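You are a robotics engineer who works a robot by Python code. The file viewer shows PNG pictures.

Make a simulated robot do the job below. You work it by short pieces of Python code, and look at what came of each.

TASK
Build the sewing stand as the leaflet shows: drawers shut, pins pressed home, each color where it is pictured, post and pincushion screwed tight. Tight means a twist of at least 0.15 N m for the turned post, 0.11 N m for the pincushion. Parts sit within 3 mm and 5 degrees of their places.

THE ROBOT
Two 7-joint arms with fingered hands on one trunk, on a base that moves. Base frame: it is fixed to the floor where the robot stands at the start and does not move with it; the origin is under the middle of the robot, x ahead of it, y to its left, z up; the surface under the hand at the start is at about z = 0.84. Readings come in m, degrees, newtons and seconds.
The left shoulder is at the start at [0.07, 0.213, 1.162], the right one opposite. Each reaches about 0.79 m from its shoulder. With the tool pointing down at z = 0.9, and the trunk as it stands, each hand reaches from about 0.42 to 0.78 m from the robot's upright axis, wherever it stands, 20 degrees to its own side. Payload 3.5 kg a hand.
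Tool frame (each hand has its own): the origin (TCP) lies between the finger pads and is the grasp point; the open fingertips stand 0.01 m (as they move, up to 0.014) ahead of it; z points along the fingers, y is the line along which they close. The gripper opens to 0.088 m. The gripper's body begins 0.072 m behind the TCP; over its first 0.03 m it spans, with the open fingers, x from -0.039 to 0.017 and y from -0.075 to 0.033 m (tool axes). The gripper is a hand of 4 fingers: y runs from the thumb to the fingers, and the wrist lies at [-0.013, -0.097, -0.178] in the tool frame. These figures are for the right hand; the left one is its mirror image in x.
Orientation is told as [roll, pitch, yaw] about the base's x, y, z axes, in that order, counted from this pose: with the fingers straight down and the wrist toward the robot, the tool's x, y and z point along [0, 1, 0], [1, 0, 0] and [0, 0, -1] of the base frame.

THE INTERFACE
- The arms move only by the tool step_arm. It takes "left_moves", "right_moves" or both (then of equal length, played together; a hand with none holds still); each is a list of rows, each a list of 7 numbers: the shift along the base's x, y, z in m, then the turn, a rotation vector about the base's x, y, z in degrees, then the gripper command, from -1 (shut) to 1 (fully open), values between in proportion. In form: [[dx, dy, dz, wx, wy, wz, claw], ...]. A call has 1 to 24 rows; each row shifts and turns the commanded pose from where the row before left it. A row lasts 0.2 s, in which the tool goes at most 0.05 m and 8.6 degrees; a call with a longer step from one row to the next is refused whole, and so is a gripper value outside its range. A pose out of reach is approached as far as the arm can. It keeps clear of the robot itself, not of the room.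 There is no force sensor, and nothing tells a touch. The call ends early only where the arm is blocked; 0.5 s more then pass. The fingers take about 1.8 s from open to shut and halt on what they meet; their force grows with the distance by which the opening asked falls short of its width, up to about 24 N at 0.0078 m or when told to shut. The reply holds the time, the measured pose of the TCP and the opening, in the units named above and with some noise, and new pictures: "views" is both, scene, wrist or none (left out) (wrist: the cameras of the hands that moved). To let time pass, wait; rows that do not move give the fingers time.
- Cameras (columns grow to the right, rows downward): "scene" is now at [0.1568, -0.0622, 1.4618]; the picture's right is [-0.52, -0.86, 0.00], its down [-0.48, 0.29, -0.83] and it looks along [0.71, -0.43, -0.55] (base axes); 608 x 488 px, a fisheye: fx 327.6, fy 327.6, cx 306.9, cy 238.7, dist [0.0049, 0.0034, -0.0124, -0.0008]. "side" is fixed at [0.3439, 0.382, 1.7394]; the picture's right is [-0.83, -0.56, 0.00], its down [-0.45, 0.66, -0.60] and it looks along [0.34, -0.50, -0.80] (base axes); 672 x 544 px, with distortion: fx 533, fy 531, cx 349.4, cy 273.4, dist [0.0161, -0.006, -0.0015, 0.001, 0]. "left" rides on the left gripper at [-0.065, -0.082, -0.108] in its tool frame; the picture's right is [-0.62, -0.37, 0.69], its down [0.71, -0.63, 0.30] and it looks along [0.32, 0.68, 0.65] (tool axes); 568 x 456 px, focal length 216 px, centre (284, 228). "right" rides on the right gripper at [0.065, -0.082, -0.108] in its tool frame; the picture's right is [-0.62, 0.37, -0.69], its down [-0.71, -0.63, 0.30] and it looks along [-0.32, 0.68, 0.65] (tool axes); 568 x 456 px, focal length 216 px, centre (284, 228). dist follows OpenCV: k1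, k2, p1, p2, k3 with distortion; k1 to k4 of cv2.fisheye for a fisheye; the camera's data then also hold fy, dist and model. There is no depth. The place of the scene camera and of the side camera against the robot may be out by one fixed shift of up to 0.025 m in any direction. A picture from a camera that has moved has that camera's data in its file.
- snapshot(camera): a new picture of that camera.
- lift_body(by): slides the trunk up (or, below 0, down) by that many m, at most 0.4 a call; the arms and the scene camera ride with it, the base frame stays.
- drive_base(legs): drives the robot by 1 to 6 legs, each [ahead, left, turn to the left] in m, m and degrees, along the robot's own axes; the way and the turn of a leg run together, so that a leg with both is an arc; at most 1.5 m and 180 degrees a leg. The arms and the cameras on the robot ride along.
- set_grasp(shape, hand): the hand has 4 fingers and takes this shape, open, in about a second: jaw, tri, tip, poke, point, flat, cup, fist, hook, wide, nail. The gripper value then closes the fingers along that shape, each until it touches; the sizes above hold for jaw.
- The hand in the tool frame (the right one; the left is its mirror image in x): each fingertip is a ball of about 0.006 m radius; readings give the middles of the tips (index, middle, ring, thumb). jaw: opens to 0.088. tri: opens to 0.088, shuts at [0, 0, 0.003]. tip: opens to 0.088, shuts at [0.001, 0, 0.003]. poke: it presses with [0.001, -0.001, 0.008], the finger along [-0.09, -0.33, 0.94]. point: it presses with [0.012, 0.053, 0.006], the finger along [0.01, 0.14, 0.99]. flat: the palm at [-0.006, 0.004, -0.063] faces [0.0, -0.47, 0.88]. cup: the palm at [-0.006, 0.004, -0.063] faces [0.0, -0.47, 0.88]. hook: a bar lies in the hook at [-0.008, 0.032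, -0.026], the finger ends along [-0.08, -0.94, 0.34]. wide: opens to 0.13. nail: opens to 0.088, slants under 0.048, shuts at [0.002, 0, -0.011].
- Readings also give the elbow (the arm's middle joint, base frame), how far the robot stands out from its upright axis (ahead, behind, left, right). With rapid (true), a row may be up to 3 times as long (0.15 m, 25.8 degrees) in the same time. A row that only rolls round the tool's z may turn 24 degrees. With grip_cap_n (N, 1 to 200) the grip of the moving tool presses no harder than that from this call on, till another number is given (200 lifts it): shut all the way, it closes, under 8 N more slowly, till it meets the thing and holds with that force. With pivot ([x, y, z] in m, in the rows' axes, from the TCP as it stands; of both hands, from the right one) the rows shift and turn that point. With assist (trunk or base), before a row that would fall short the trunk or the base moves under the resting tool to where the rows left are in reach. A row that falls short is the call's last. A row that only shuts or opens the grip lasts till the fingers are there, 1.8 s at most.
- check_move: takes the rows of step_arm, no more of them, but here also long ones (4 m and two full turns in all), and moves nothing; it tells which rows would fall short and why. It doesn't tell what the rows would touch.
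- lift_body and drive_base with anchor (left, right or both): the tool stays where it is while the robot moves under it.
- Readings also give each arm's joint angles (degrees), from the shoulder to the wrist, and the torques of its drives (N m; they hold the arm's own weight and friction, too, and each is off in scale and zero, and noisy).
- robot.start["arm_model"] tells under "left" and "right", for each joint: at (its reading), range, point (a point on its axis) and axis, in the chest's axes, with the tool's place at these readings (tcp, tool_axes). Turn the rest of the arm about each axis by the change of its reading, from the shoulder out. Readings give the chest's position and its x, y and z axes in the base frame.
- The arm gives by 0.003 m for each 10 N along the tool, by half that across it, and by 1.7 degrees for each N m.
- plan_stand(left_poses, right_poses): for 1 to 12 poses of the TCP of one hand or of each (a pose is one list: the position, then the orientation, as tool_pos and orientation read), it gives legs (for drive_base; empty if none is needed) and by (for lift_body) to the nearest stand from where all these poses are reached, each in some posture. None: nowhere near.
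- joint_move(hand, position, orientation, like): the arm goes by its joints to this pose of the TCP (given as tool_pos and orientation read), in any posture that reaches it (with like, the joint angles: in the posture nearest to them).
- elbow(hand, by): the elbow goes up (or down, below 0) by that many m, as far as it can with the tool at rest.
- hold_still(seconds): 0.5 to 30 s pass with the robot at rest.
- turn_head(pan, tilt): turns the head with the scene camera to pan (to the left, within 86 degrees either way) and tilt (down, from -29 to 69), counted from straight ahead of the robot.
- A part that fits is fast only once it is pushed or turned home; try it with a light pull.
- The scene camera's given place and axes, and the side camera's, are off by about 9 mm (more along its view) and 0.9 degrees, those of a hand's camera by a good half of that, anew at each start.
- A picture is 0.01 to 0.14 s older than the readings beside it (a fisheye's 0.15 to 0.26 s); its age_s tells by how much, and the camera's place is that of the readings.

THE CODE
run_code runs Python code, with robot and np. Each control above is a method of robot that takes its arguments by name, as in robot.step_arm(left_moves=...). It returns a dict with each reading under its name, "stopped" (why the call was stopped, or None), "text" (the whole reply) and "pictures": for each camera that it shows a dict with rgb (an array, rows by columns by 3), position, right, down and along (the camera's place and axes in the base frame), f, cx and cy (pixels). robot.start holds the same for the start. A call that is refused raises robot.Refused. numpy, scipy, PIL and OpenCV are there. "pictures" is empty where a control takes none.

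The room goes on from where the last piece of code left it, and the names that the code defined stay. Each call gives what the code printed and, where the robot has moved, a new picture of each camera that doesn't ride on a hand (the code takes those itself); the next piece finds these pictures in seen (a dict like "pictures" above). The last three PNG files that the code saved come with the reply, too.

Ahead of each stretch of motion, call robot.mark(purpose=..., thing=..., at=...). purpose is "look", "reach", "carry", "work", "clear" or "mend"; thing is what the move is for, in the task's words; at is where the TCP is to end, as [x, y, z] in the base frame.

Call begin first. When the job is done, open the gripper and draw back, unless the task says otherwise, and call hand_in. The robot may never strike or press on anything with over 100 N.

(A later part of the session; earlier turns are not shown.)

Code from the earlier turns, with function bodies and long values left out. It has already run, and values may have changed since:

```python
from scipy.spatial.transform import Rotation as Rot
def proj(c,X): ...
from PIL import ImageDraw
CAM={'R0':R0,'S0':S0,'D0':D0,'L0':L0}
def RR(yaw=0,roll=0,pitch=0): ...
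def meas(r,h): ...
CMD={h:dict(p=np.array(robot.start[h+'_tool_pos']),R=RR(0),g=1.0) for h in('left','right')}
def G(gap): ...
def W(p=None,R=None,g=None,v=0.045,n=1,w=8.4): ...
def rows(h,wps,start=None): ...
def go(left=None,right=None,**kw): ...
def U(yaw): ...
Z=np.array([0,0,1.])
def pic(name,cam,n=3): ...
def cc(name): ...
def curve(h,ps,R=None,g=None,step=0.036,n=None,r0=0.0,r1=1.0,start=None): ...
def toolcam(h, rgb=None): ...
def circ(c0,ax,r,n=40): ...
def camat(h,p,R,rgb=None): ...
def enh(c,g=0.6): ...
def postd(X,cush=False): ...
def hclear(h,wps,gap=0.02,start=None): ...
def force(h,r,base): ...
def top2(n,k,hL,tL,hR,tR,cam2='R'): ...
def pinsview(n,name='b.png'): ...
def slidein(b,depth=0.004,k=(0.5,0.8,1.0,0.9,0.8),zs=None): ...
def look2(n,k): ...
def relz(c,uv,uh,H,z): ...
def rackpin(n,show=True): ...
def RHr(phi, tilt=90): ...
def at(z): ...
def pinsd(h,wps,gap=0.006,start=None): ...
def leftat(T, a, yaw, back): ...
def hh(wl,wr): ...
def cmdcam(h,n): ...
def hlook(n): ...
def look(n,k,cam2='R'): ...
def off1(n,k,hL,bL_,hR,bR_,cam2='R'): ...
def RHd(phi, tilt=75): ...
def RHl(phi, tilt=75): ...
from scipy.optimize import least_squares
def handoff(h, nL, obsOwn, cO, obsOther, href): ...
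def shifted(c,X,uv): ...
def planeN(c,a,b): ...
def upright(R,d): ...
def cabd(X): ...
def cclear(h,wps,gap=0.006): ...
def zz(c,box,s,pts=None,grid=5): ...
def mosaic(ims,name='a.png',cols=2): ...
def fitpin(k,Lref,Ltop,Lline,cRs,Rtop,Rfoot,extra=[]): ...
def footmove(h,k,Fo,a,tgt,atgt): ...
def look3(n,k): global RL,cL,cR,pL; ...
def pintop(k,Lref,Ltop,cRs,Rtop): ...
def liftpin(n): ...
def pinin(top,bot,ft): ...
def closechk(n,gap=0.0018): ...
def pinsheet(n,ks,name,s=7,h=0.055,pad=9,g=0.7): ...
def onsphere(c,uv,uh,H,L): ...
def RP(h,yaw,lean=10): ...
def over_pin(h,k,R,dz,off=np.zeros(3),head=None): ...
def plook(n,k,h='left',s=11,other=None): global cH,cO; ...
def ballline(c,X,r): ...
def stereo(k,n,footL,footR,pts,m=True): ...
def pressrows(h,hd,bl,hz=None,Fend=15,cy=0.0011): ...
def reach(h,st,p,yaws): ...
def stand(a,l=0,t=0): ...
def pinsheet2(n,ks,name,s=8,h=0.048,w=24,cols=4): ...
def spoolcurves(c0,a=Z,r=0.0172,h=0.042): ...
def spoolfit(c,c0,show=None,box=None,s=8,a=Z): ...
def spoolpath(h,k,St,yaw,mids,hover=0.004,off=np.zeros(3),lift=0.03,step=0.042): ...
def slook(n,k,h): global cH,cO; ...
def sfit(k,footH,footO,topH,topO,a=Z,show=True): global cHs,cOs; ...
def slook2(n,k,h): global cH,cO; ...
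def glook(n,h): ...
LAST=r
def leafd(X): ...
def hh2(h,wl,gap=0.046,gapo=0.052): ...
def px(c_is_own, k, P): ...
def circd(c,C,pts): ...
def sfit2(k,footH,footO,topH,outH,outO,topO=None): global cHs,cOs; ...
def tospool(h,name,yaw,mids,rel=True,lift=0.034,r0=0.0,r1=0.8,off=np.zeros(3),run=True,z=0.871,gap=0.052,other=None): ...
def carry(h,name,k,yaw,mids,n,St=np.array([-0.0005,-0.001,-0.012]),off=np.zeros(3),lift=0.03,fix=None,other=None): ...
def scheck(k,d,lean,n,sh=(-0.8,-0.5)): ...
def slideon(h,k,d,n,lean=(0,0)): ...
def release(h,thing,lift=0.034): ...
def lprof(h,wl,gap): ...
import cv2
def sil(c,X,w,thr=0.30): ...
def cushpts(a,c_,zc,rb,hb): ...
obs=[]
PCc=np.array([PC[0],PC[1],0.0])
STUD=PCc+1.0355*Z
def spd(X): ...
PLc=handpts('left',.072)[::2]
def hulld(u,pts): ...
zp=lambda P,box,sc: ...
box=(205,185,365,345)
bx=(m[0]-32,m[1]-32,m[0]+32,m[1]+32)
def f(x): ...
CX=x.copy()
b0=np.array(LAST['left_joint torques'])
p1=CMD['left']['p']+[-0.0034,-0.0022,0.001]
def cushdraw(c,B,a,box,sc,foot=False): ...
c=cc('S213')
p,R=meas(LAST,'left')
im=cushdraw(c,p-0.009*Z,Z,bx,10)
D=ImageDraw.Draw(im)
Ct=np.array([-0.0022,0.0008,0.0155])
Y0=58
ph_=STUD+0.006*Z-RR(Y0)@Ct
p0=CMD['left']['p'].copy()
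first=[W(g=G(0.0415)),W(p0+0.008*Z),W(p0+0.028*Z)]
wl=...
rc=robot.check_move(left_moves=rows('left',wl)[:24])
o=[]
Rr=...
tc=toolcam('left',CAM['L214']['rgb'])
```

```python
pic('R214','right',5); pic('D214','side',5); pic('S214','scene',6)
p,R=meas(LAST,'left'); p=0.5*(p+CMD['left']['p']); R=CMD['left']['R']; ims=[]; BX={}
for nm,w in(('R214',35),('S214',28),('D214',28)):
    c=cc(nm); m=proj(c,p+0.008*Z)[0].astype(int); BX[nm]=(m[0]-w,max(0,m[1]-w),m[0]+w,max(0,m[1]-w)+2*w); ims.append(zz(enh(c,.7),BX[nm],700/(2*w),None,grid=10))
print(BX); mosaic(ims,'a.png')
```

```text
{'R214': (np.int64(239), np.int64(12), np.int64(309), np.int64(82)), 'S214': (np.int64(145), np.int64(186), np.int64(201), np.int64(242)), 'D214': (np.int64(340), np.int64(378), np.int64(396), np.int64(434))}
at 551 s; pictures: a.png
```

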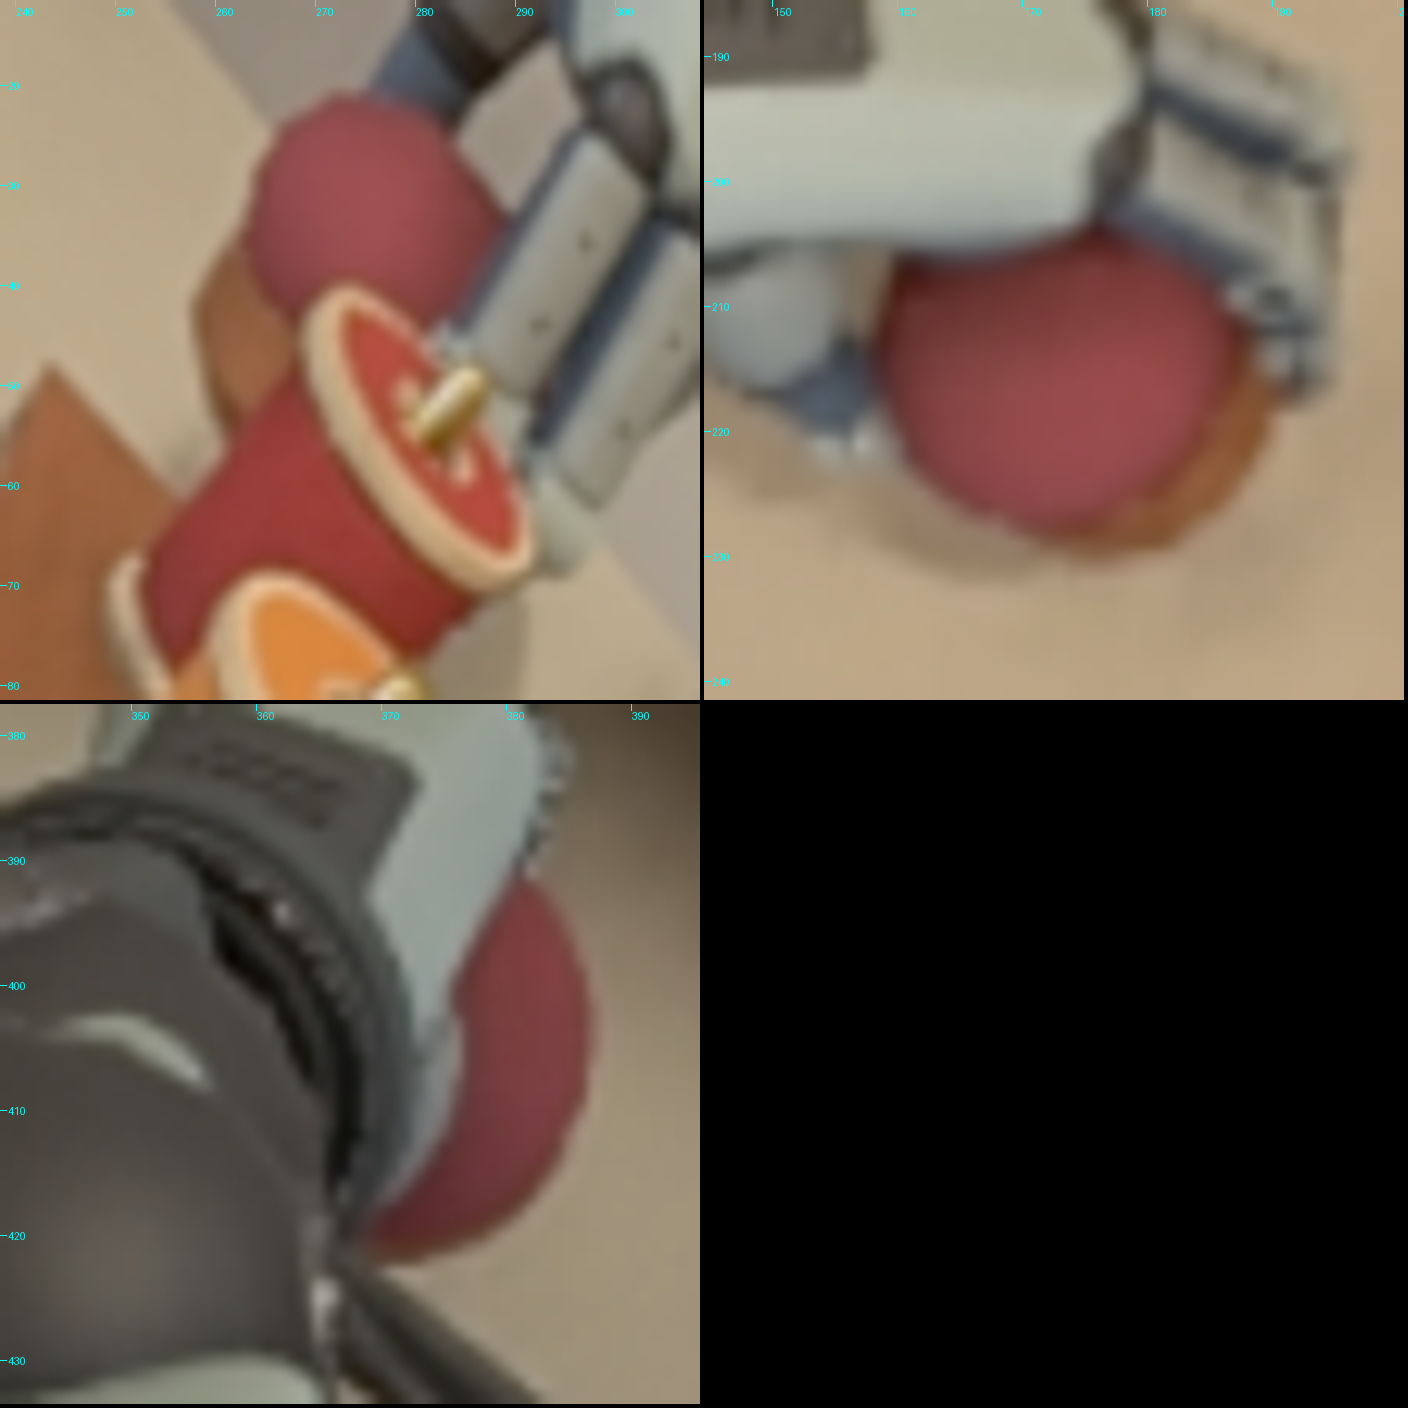

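```python
M0=cushpts(0.0279,0.021,0.023,0.0254,0.012); BALL=M0[:-96]; CUP=M0[-96:]
def cpose(x): return Rot.from_rotvec(np.radians([x[3],x[4],0])).as_matrix(),x[:3]*1e-3
def cushfit(p,R,views,show='a.png'):
    # views: (camera, box, scale, offset, ball points, cup points, sd, shift prior mean, shift sd); x = cup's lower centre minus TCP (base axes), tilt about base x, y
    V=[(c,zp(np.array(b,float)-o,bx_,sc) if b else None,zp(np.array(k,float)-o,bx_,sc) if k else None,sd,np.array(m,float),ss) for c,bx_,sc,o,b,k,sd,m,ss in views]
    def f(x):
        Q,t=cpose(x); Bl=BALL@Q.T+p+t; Cp=CUP@Q.T+p+t; e=[]
        for i,(c,b,k,sd,m,ss) in enumerate(V):
            sh=x[5+2*i:7+2*i]
            if b is not None: e.append(hulld(proj(c,Bl)+sh,b)/sd)
            if k is not None: e.append(hulld(proj(c,Cp)+sh,k)/sd)
            e.append((sh-m)/ss)
        return np.concatenate(e)
    s=least_squares(f,np.r_[0,0,-7,0.1,0.1,np.concatenate([v[4] for v in V])]); x=s.x; sd=np.sqrt(np.diag(np.linalg.inv(s.jac.T@s.jac)))
    Q,t=cpose(x); print('base',np.round(x[:3],1),'tilt',np.round(x[3:5],1),'sd',np.round(sd[:5],1),'tool',np.round(R.T@x[:3],1),'axis tool',np.round(R.T@Q@Z,3),'sh',np.round(x[5:],1)); print(np.round(s.fun,1))
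    ims=[]
    for i,v in enumerate(views):
        c=dict(v[0]); c['cx']+=x[5+2*i]; c['cy']+=x[6+2*i]; bx_=v[1]; ims.append(cushdraw(c,p+t,Q@Z,bx_,560/(bx_[2]-bx_[0])))
    mosaic(ims,show); return x
own=lambda nm,p,R: camat('left',p,R,CAM[nm]['rgb'])
x13=cushfit(p-0.029*Z,R,[(own('L213',p-0.029*Z,R),box,6,[0,0],[(210,380),(245,285),(300,210),(380,168),(470,156),(560,180),(620,218)],[(690,258),(750,315),(783,395),(790,490),(770,580),(735,645)],0.8,[0,0],0.3),
  (cc('S213'),bx,10,[0,0],[(184,320),(193,255),(205,385),(250,435),(300,455)],[(360,477),(420,457),(465,412),(481,365)],0.4,[0.3,-0.2],0.6)],'b.png')
x14=cushfit(p,R,[(own('L214',p,R),box,6,[0,0],[(172,335),(195,240),(260,165),(340,132),(420,116),(500,128),(570,162)],[(650,208),(720,265),(755,340),(763,440),(745,530),(700,600)],0.8,[0,0],0.3),
  (cc('S214'),BX['S214'],12.5,[704,0],[(893,265),(875,340),(895,420),(940,485),(1000,520)],[(1100,566),(1180,548),(1240,490),(1274,410)],0.4,[0.3,-0.2],0.6),
  (cc('R214'),BX['R214'],10,[0,0],[(247,215),(275,135),(345,92),(420,105),(470,160)],[(215,265),(190,320),(200,385),(222,440)],0.5,[0,0],1.5),
  (cc('D214'),BX['D214'],12.5,[0,704],[(530,880),(575,940),(595,1030),(575,1140),(520,1215),(450,1255)],None,0.4,[0,0],0.7)])
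```

```text
base [-4.1 -0.4 -7.6] tilt [1.4 4.2] sd [0.8 1.2 0.7 3.2 2.1] tool [-4.  -0.7  7.6] axis tool [ 0.065  0.042 -0.997] sh [ 0.1 -0.   0.9 -2.3]
[-1.   0.3  1.8  0.6 -0.3 -0.5  0.4  0.5 -0.4 -0.3  0.3  1.   1.3  0.4 -0.2 -1.5 -0.4 -1.8 -0.2  1.3 -1.5 -0.7 -0.7 -1.5  1.  -3.5]
base [-4.5 -4.  -2.5] tilt [-2.6  2. ] sd [0.5 0.7 0.5 1.9 1.3] tool [-5.4  2.7  2.5] axis tool [ 0.046 -0.035 -0.998] sh [ 0.1 -0.1  0.8 -1.5  0.3  2.9 -0.8  1.4]
[-1.4  2.2  2.2 -0.7 -1.1 -1.2 -0.2  1.3  0.8  0.6  0.4  0.9 -0.4  0.2 -0.4 -0.1 -0.2 -1.6 -0.8  0.1 -0.2  0.8 -0.5 -1.8  0.8 -2.1 -0.8  0.1  1.1
  1.9 -0.6 -1.9 -1.2  1.4  3.   0.2  2.   0.8  0.1 -1.4 -0.8  0.6  1.7 -1.2  2. ]
at 551 s; pictures: b.png, a.png
```

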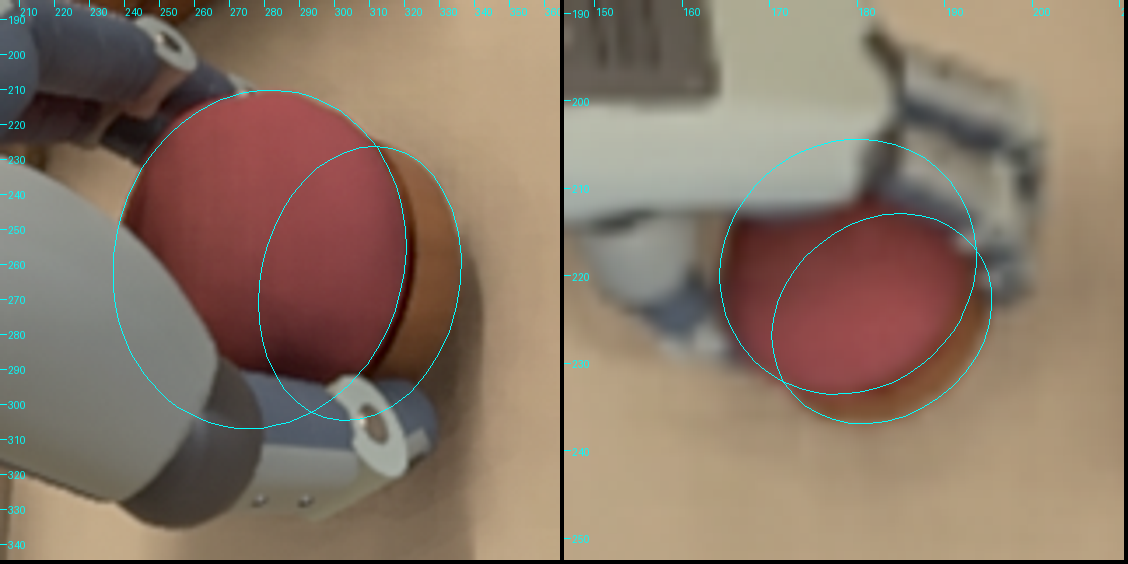

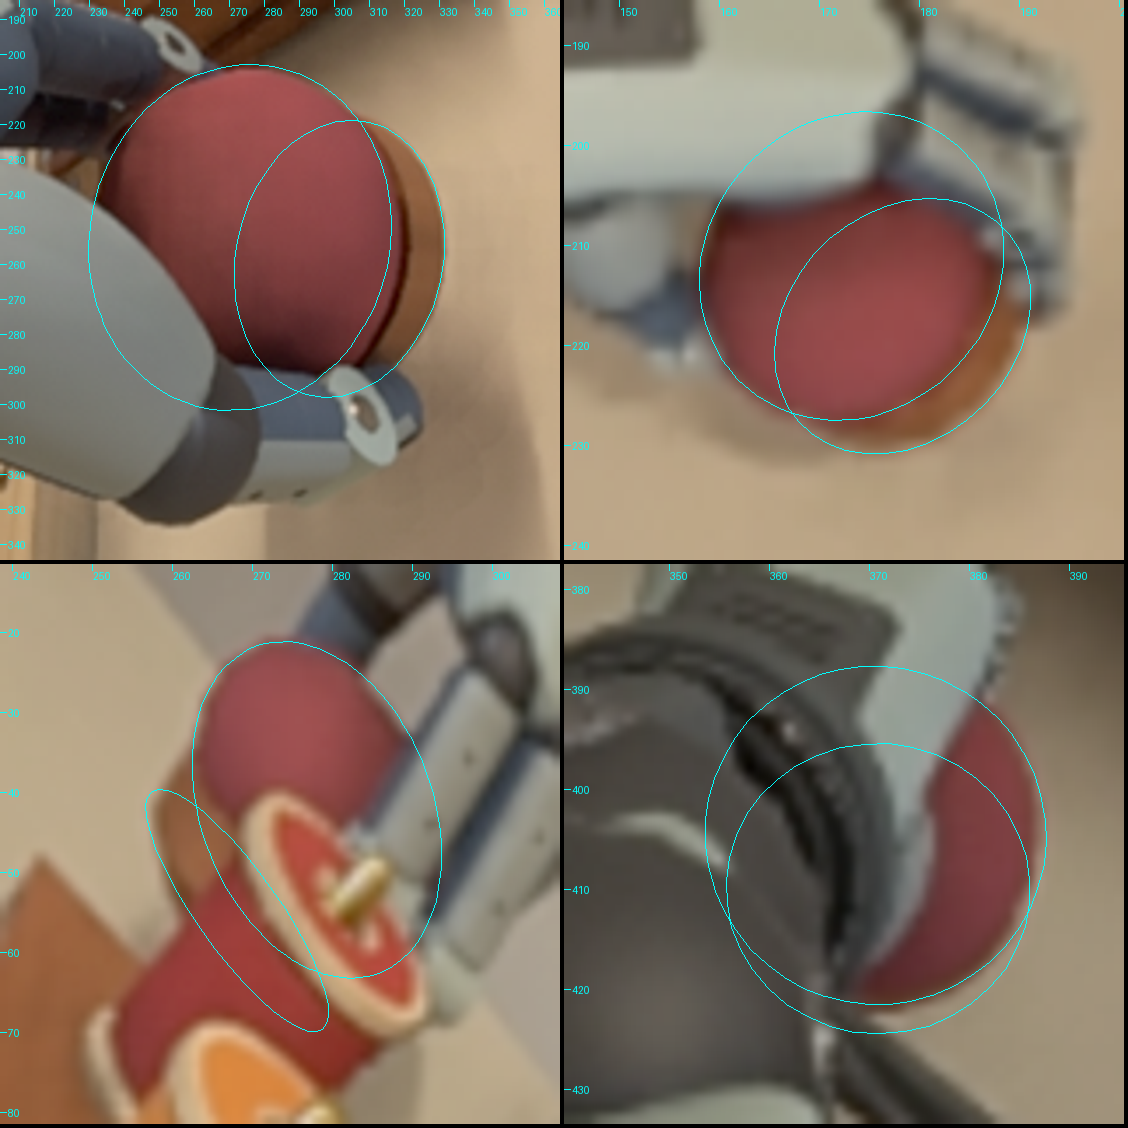

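```python
x=CX; Bw=np.array([x[0]*1e-3,x[1]*1e-3,0.8393]); ims=[]
sel={o[0]:x[11+2*i:13+2*i] for i,o in enumerate(obs)}
for nm,w in(('L146',38),('L165',46),('R21',26),('L143',38)):
    c=dict(cc(nm)); c['cx']+=sel[nm][0]; c['cy']+=sel[nm][1]; m=proj(c,Bw+0.024*Z)[0].astype(int); bx_=(m[0]-w,m[1]-w,m[0]+w,m[1]+w); sc=700/(2*w); im=zz(enh(c,.5),bx_,sc,None,grid=10); D=ImageDraw.Draw(im)
    for z,r,col in((0.0075,0.0254,(0,255,255)),(0.02,0.0254,(0,255,0)),(0,0.016,(255,255,0))):
        u=proj(c,circ(Bw+z*Z,Z,r))
        for a_,b_ in u[::2]: X_,Y_=(a_-bx_[0]+.5)*sc,(b_-bx_[1]+.5)*sc; D.ellipse([X_-1.5,Y_-1.5,X_+1.5,Y_+1.5],fill=col)
    ims.append(im)
mosaic(ims,'a.png')
zz(enh(cc('R214'),.55),(250,15,295,65),18,None,grid=5).save('b.png')
```

```text
at 551 s; pictures: a.png, b.png
```

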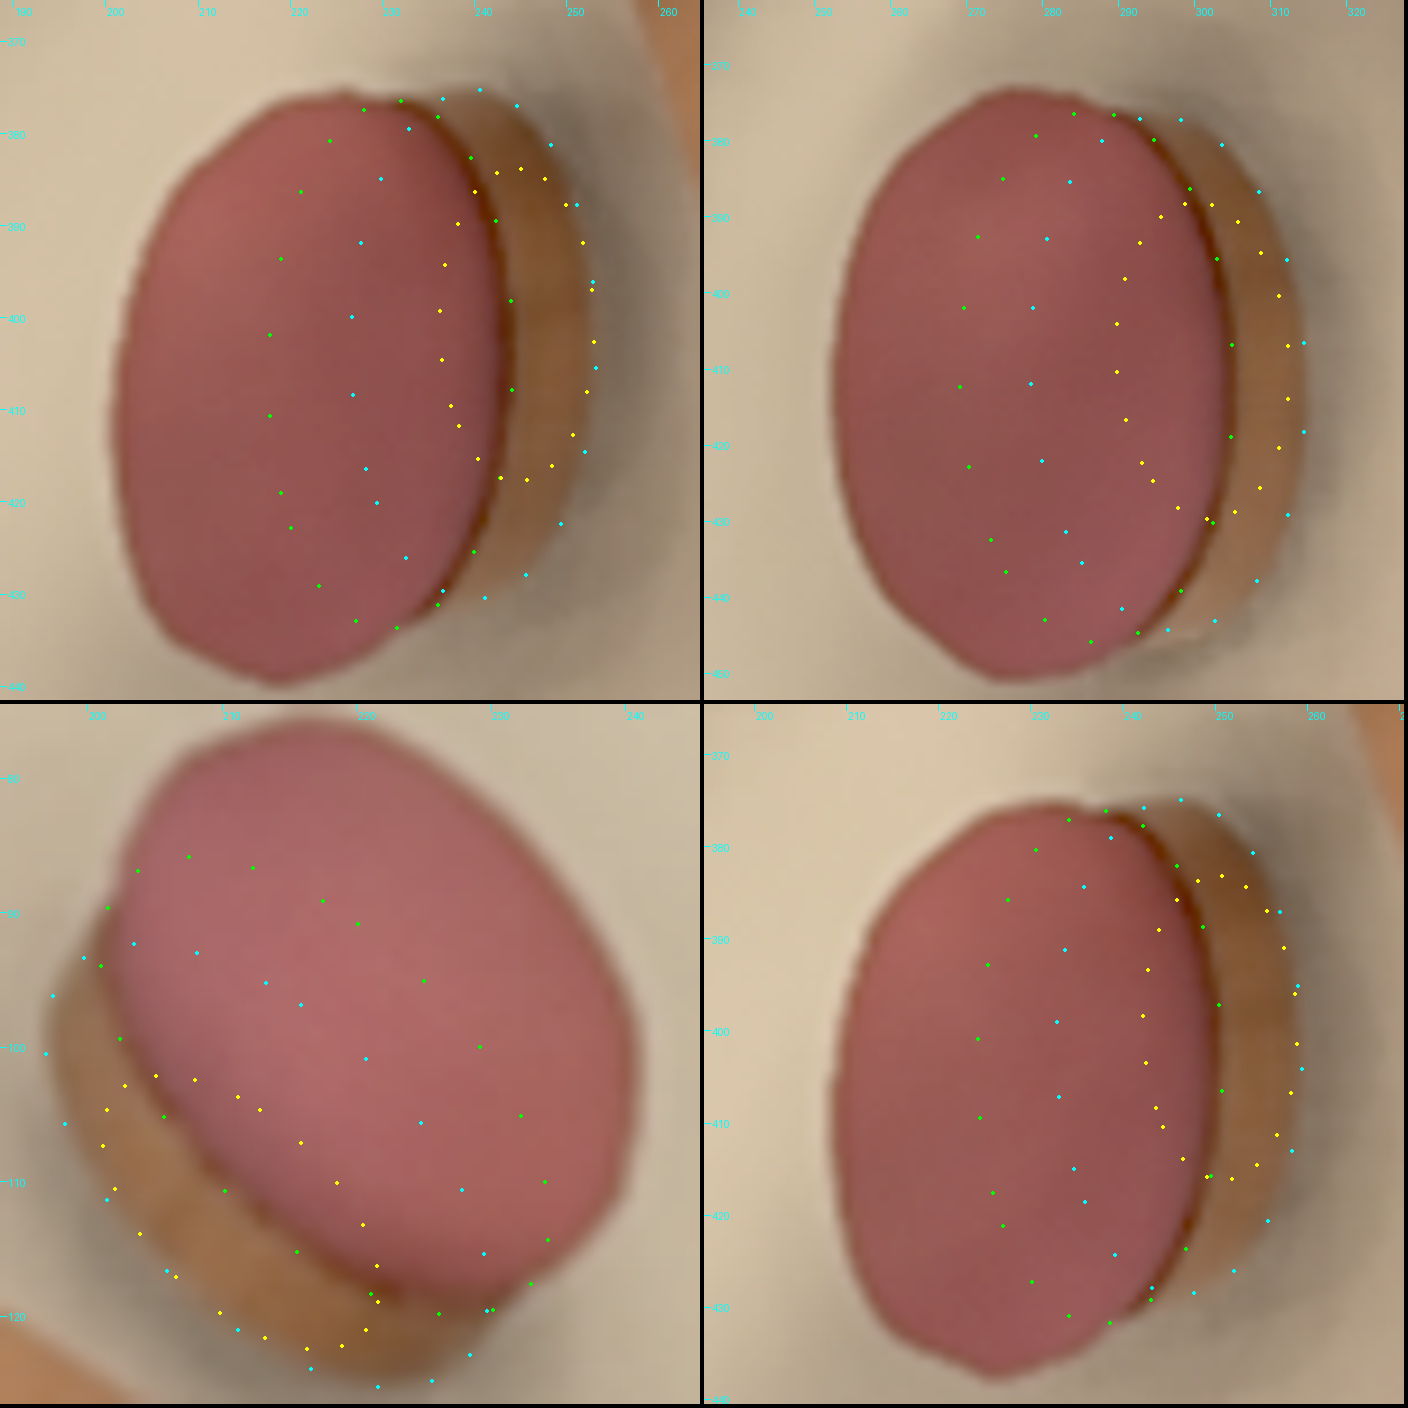

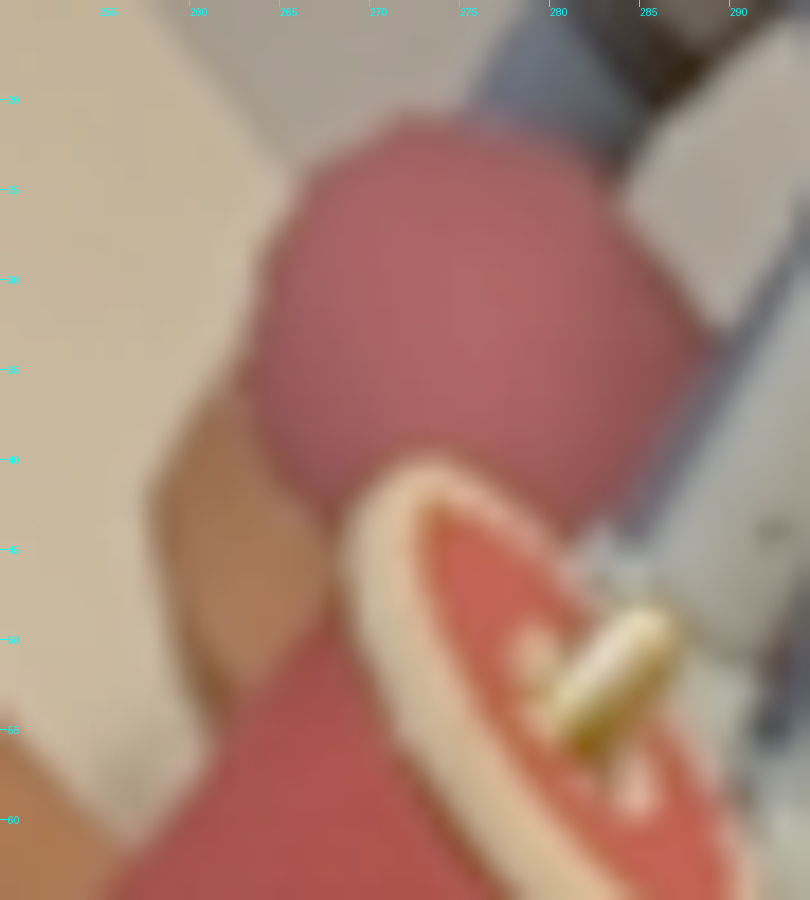

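```python
p0=CMD['left']['p'].copy(); pd=np.array([p0[0],p0[1],0.8393+0.0125]); pe=np.array([p0[0]-0.0035,p0[1]-0.002,0.8393+0.0335])
robot.mark(purpose='mend',thing='pincushion',at=[float(v) for v in pe])
b0=np.array(LAST['left_joint torques'])
go(left=[W(pd+0.014*Z),W(pd+0.004*Z),W(pd)],grip_cap_n=8); force('left',LAST,b0); print(LAST['left_fingertips'])
pic('L215','left',3); tc=toolcam('left',CAM['L215']['rgb']); cushdraw(tc,np.array([-0.0054,0.0027,0.0025]),-Z,box,5).save('a.png')
```

```text
left t 551.7 pos [0.5303 0.072  0.8527] rpy [0.0, -0.4, -75.0] err mm [ 1.9 -0.6  0.9] deg [-0.4 -0.1  0. ] gap 0.041 q [137.1, 77.3, 16.8, 125.4, 29.0, -9.8, -116.2] tau [5.65, -6.21, 5.56, 1.79, -0.34, -0.34, -0.06]
F [-1.2  0.8 -2.2] res [-2.6 -2.5  1.4 -1.8 -0.1 -0.3  1.3]
[[-0.0079, 0.0275, 0.0033], [0.0079, 0.0246, 0.0031], [0.021, -0.0053, -0.0496], [-0.0002, -0.0275, 0.0026]]
at 552 s; pictures: scene, side, a.png
```

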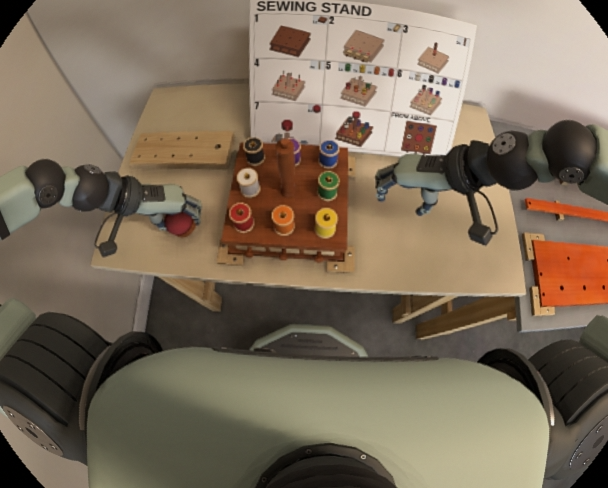

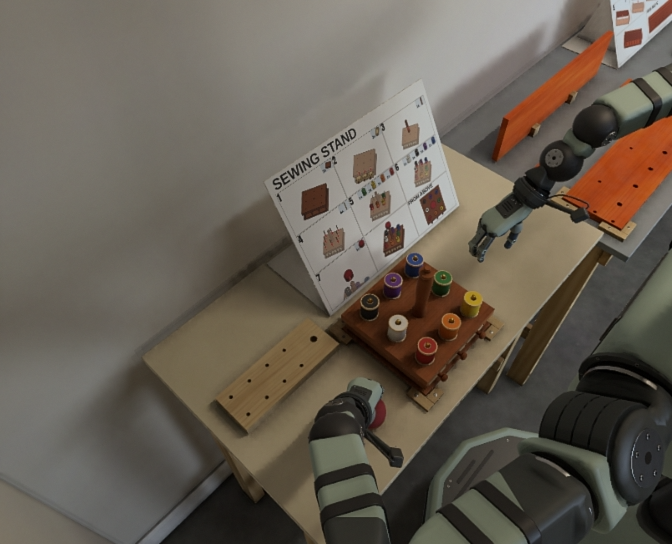

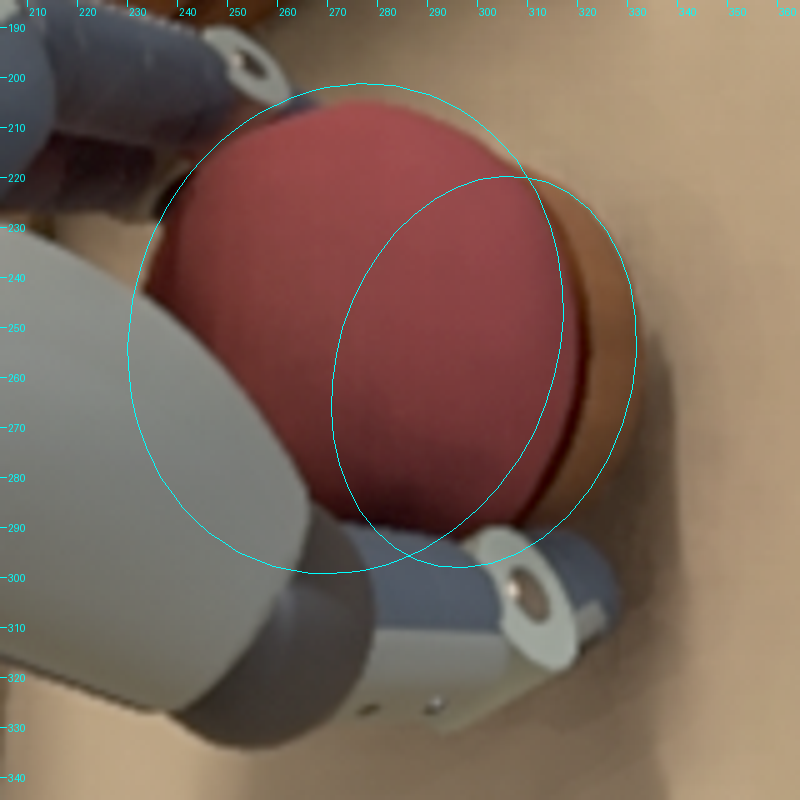

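```python
go(left=[W(g=G(0.07)),W(pe-0.006*Z),W(pe)],grip_cap_n=8); print(LAST['left_fingertips'])
pic('L216','left',4); pic('S216','scene',6); pic('D216','side',5); pic('R216','right',4)
p,R=meas(LAST,'left'); p=0.5*(p+CMD['left']['p']); R=CMD['left']['R']
box2=(225,195,385,355); tc=toolcam('left',CAM['L216']['rgb']); im1=cushdraw(tc,np.array([0,0,p[2]-0.8393-0.0075]),-Z,box2,5)
c=cc('S216'); im2=cushdraw(c,p*[1,1,0]+(0.8393+0.0075)*Z,Z,bx,12.5); D=ImageDraw.Draw(im2)
for u in proj(c,np.array(LAST['left_fingertips'])@R.T+p): x,y=(u-bx[:2]+.5)*12.5; D.ellipse([x-36,y-36,x+36,y+36],outline=(0,255,0))
im1.save('a.png'); im2.save('b.png'); print(p)
```

```text
left t 553.8 pos [0.5247 0.0698 0.8718] rpy [-0.2, -0.3, -75.0] err mm [-0.2 -0.8 -1. ] deg [-0.3  0.1 -0. ] gap 0.0721 q [143.6, 80.9, 17.2, 128.0, 36.2, -10.3, -114.5] tau [5.55, -6.76, 6.73, 1.55, -0.8, -0.37, -0.05]
[[-0.0074, 0.0411, 0.0038], [0.0072, 0.0401, 0.0036], [0.0217, -0.006, -0.0476], [0.0003, -0.0422, 0.0032]]
[0.5248 0.0702 0.8723]
at 554 s; pictures: scene, side, a.png, b.png
```

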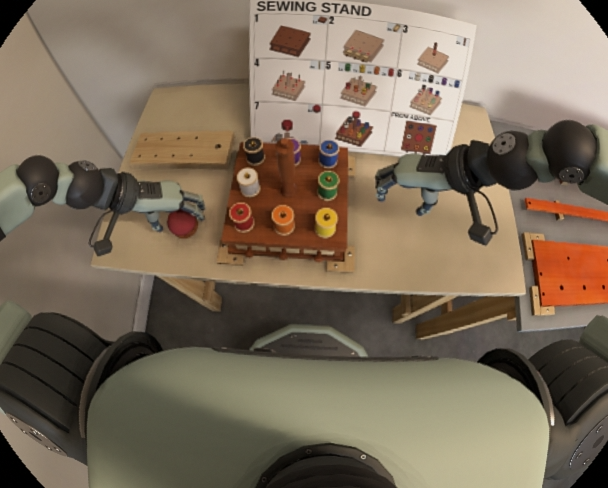

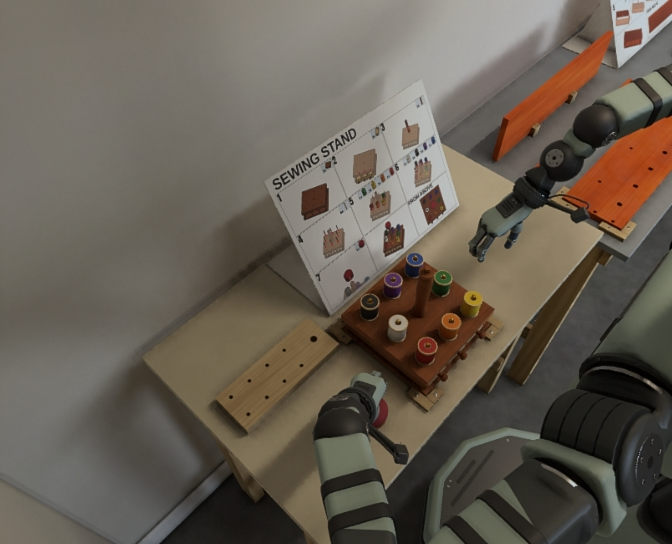

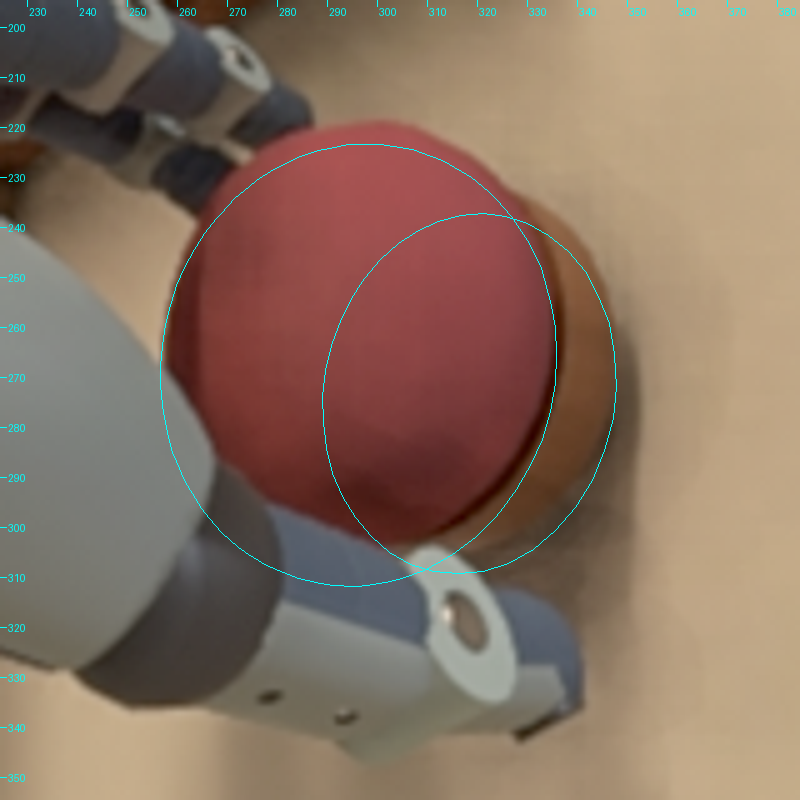

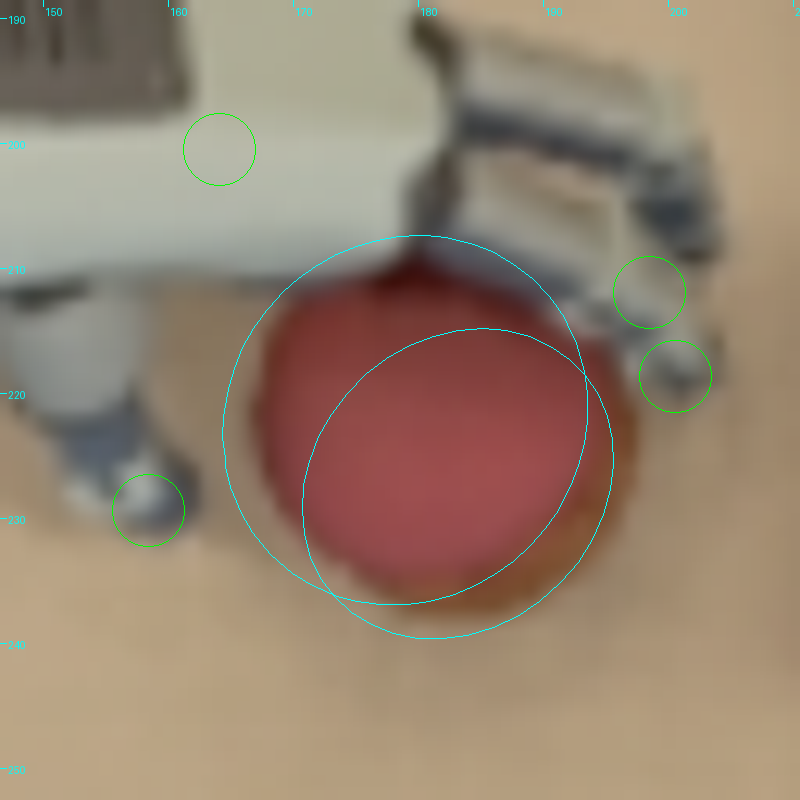

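```python
cS=cc('S216'); cO_=own('L216',p,R)
ob=zp([(162,340),(175,270),(210,200),(270,148),(330,127),(385,120),(450,142),(490,172)],box2,5); oc=zp([(540,200),(585,245),(610,310),(612,390),(590,460),(550,515),(490,548)],box2,5)
sb=zp([(252,410),(262,335),(270,490),(320,555),(380,588)],bx,12.5); sc_=zp([(460,616),(540,600),(605,540),(638,450)],bx,12.5); ft=zp([(163,497),(686,367)],bx,12.5); ftT=np.array([[0,-0.0415,0.003],[-0.0075,0.0408,0.0034]])
def f(x):
    t=x[:3]*1e-3; sh=x[3:5]; k=x[5]
    Bl=BALL*k+p+t; Cp=CUP*k+p+t
    return np.r_[hulld(proj(cO_,Bl),ob)/.8,hulld(proj(cO_,Cp),oc)/.8,hulld(proj(cS,Bl)+sh,sb)/.4,hulld(proj(cS,Cp)+sh,sc_)/.4,(proj(cS,ftT@R.T+p)+sh-ft).ravel()/.4,(k-1)/0.02]
s=least_squares(f,[0,0,-25,0,0,1]); x=s.x; print(np.round(x,2),'tool',np.round(R.T@x[:3],1),np.round(np.sqrt(np.diag(np.linalg.inv(s.jac.T@s.jac))),2)); print(np.round(s.fun,1))
print('ball centre in tool z',round(-x[2]-23*x[5],1))
```

```text
[ -1.34  -2.61 -24.81   0.95  -1.62   1.  ] tool [-2.   2.2 24.8] [0.5  0.38 0.78 0.26 0.18 0.01]
[-0.5 -0.2  0.5  0.2 -0.4  0.4 -0.2 -0.4  1.9  0.9 -0.  -0.1  0.3  0.8  0.5 -0.7  0.9 -1.2 -0.8  0.4 -1.6 -0.6 -0.8 -0.4  0.3 -1.4 -0.2 -2.2  0.1]
ball centre in tool z 1.8
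at 554 s; pictures: none, as the robot has not moved
```

```python
robot.mark(purpose='carry',thing='pincushion',at=[float(v) for v in PCc+1.069*Z])
p1=CMD['left']['p']+[-0.0015,-0.0023,0.0005]
go(left=[W(p1),W(g=G(0.0495))],grip_cap_n=8); ft=np.array(LAST['left_fingertips']); print(ft.tolist()); w=(ft[0,1]+ft[1,1])/2-ft[3,1]
pic('L217','left',3); tc=toolcam('left',CAM['L217']['rgb']); ims=[cushdraw(tc,np.array([0,0.0004,0.0253]),-Z,box2,4.3)]
if w>0.062:
    go(left=[W(p1+0.008*Z),W(p1+0.024*Z)],grip_cap_n=8); print(LAST['left_fingertips'])
    pic('L218','left',3); tc=toolcam('left',CAM['L218']['rgb']); ims.append(cushdraw(tc,np.array([0,0.0004,0.0253]),-Z,box2,4.3))
mosaic(ims,'a.png')
```

```text
left t 555.4 pos [0.5235 0.0688 0.8704] rpy [-0.1, -0.3, -75.0] err mm [ 0.1  0.5 -2.9] deg [-0.3  0.  -0. ] gap 0.0494 q [143.1, 80.7, 17.2, 128.5, 35.7, -9.8, -114.2] tau [5.39, -6.71, 6.62, 1.55, -0.9, -0.3, -0.07]
[[-0.0065, 0.0305, 0.0017], [0.0076, 0.0302, 0.0029], [0.0206, -0.0061, -0.051], [0.0, -0.0325, 0.0028]]
left t 556.3 pos [0.5216 0.0672 0.8962] rpy [-0.1, -0.3, -75.0] err mm [-1.8 -1.1 -1.1] deg [-0.3  0.  -0. ] gap 0.0504 q [149.8, 83.0, 18.4, 130.4, 42.3, -11.7, -111.3] tau [5.38, -7.6, 6.98, 0.98, -0.97, -0.34, -0.05]
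[[-0.0077, 0.0317, 0.002], [0.0076, 0.0302, 0.0029], [0.0211, -0.0063, -0.0488], [-0.0004, -0.0332, 0.0028]]
at 556 s; pictures: scene, side, a.png
```

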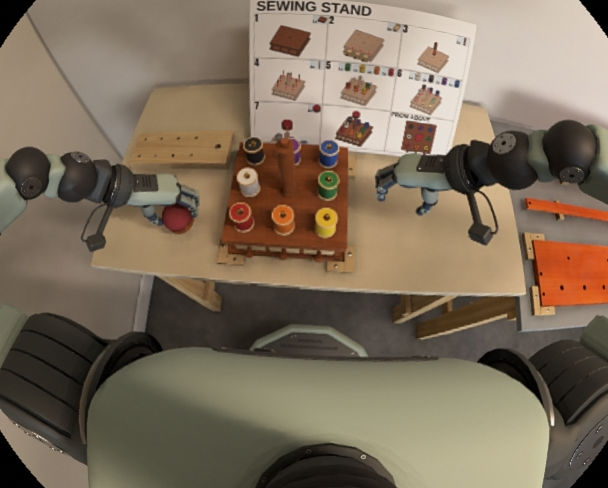

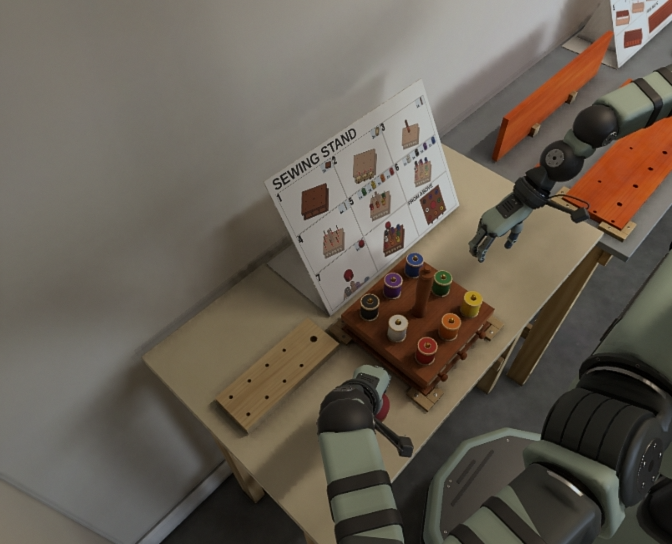

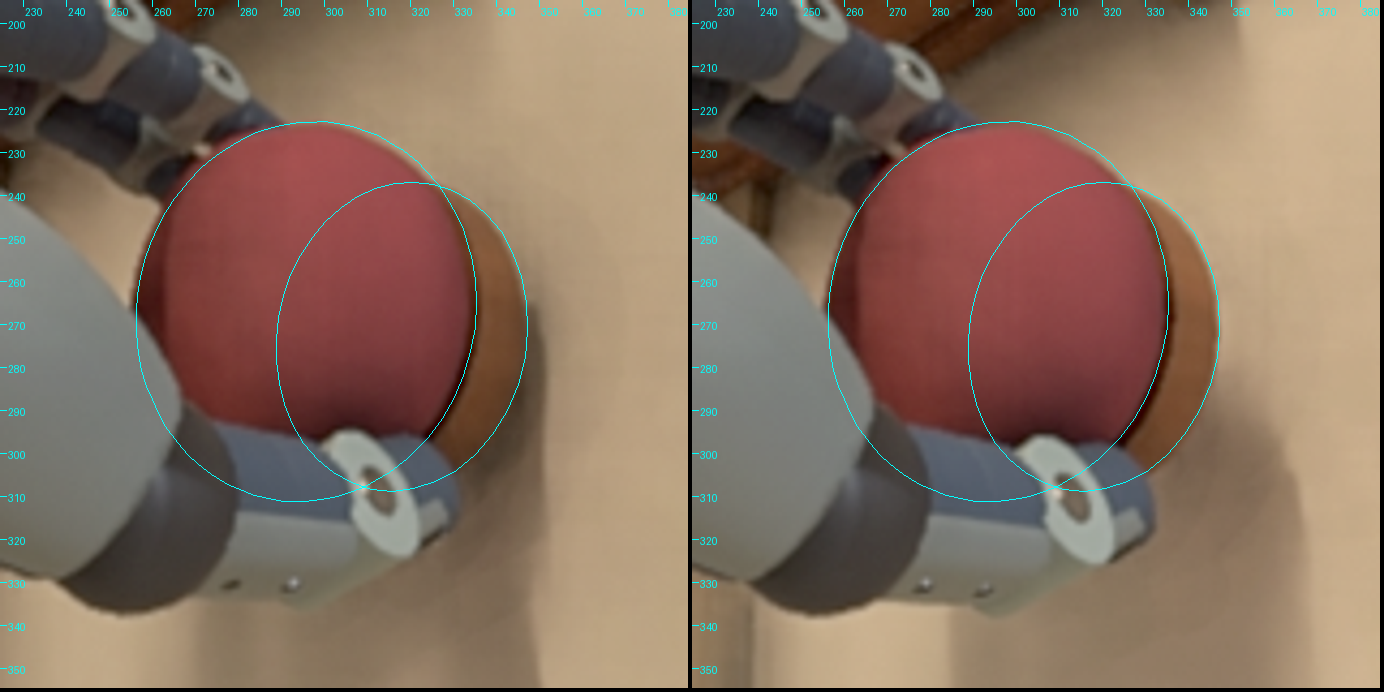

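```python
Ct=np.array([0.0,0.0,0.033]); Y0=58; ph_=STUD+0.006*Z-RR(Y0)@Ct
wl=curve('left',[np.array([0.555,0.062,0.965]),np.array([0.582,0.012,1.05]),np.array([0.572,-0.068,1.096]),ph_+0.012*Z],RR(Y0),step=0.04,r1=0.95)+[W(ph_+0.003*Z),W(ph_)]
rc=robot.check_move(left_moves=rows('left',wl)[:24]); print(len(wl),rc['text'][:300]); hh2('left',wl,0.055)
o=[]
for w in wl:
    X=np.array([w['p']+r_*U(t)-dz*Z for t in range(0,360,30) for dz,r_ in((0.033,0.016),(0.025,0.025),(0.0,0.028))]+[w['p']-0.033*Z]); o.append((round(postd(X).min()*1000),round(spd(X)*1000)))
print(o)
def clook(n,own_box=(235,205,395,365)):
    global cH,cO,BO
    pic('L%d'%n,'left',4); pic('R%d'%n,'right',6); pic('S%d'%n,'scene',5); cH=cc('L%d'%n); cO=cc('R%d'%n); m=proj(cO,STUD+0.012*Z)[0].astype(int); BO=(m[0]-50,max(0,m[1]-50),m[0]+50,max(0,m[1]-50)+100)
    zz(enh(cO,.7),BO,10,proj(cO,[STUD,STUD-0.0105*Z]),grid=10).save('a.png'); zz(enh(cH,.7),own_box,6,proj(cH,[PCc+z*Z for z in(0.9002,0.95,1.0)]),grid=10).save('b.png'); print(BO,LAST['left_fingertips'])
if 'every row is in reach' in rc['text']:
    go(left=wl,grip_cap_n=8); clook(219)
```

```text
19 every row is in reach
left fingertips at the last pose, as now bent (base frame): [[0.573, -0.111, 1.07], [0.56, -0.104, 1.07], [0.53, -0.128, 1.122], [0.534, -0.162, 1.07]]
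hands [261 263 266 271 277 265 246 228 204 177 153 135 123 115 109 103  90  83  81]
[(161, 88), (160, 89), (158, 90), (155, 88), (152, 87), (145, 82), (134, 80), (120, 83), (108, 86), (91, 93), (76, 102), (63, 111), (49, 114), (37, 114), (26, 112), (20, 111), (16, 110), (6, 101), (4, 98)]
left t 561.3 pos [ 0.5495 -0.1334  1.0729] rpy [0.2, -0.4, 58.0] err mm [-1.1  0.3 -1.6] deg [ 0.4 -0.   0. ] gap 0.0503 q [154.2, -14.4, 54.8, 106.0, 72.7, -44.0, 67.8] tau [7.66, 7.03, 1.95, -2.44, 0.66, 0.18, 0.0]
(np.int64(363), np.int64(5), np.int64(463), np.int64(105)) [[-0.0077, 0.0317, 0.002], [0.0076, 0.0302, 0.0029], [0.0212, -0.0057, -0.0499], [-0.001, -0.0318, 0.0024]]
at 561 s; pictures: scene, side, a.png, b.png
```

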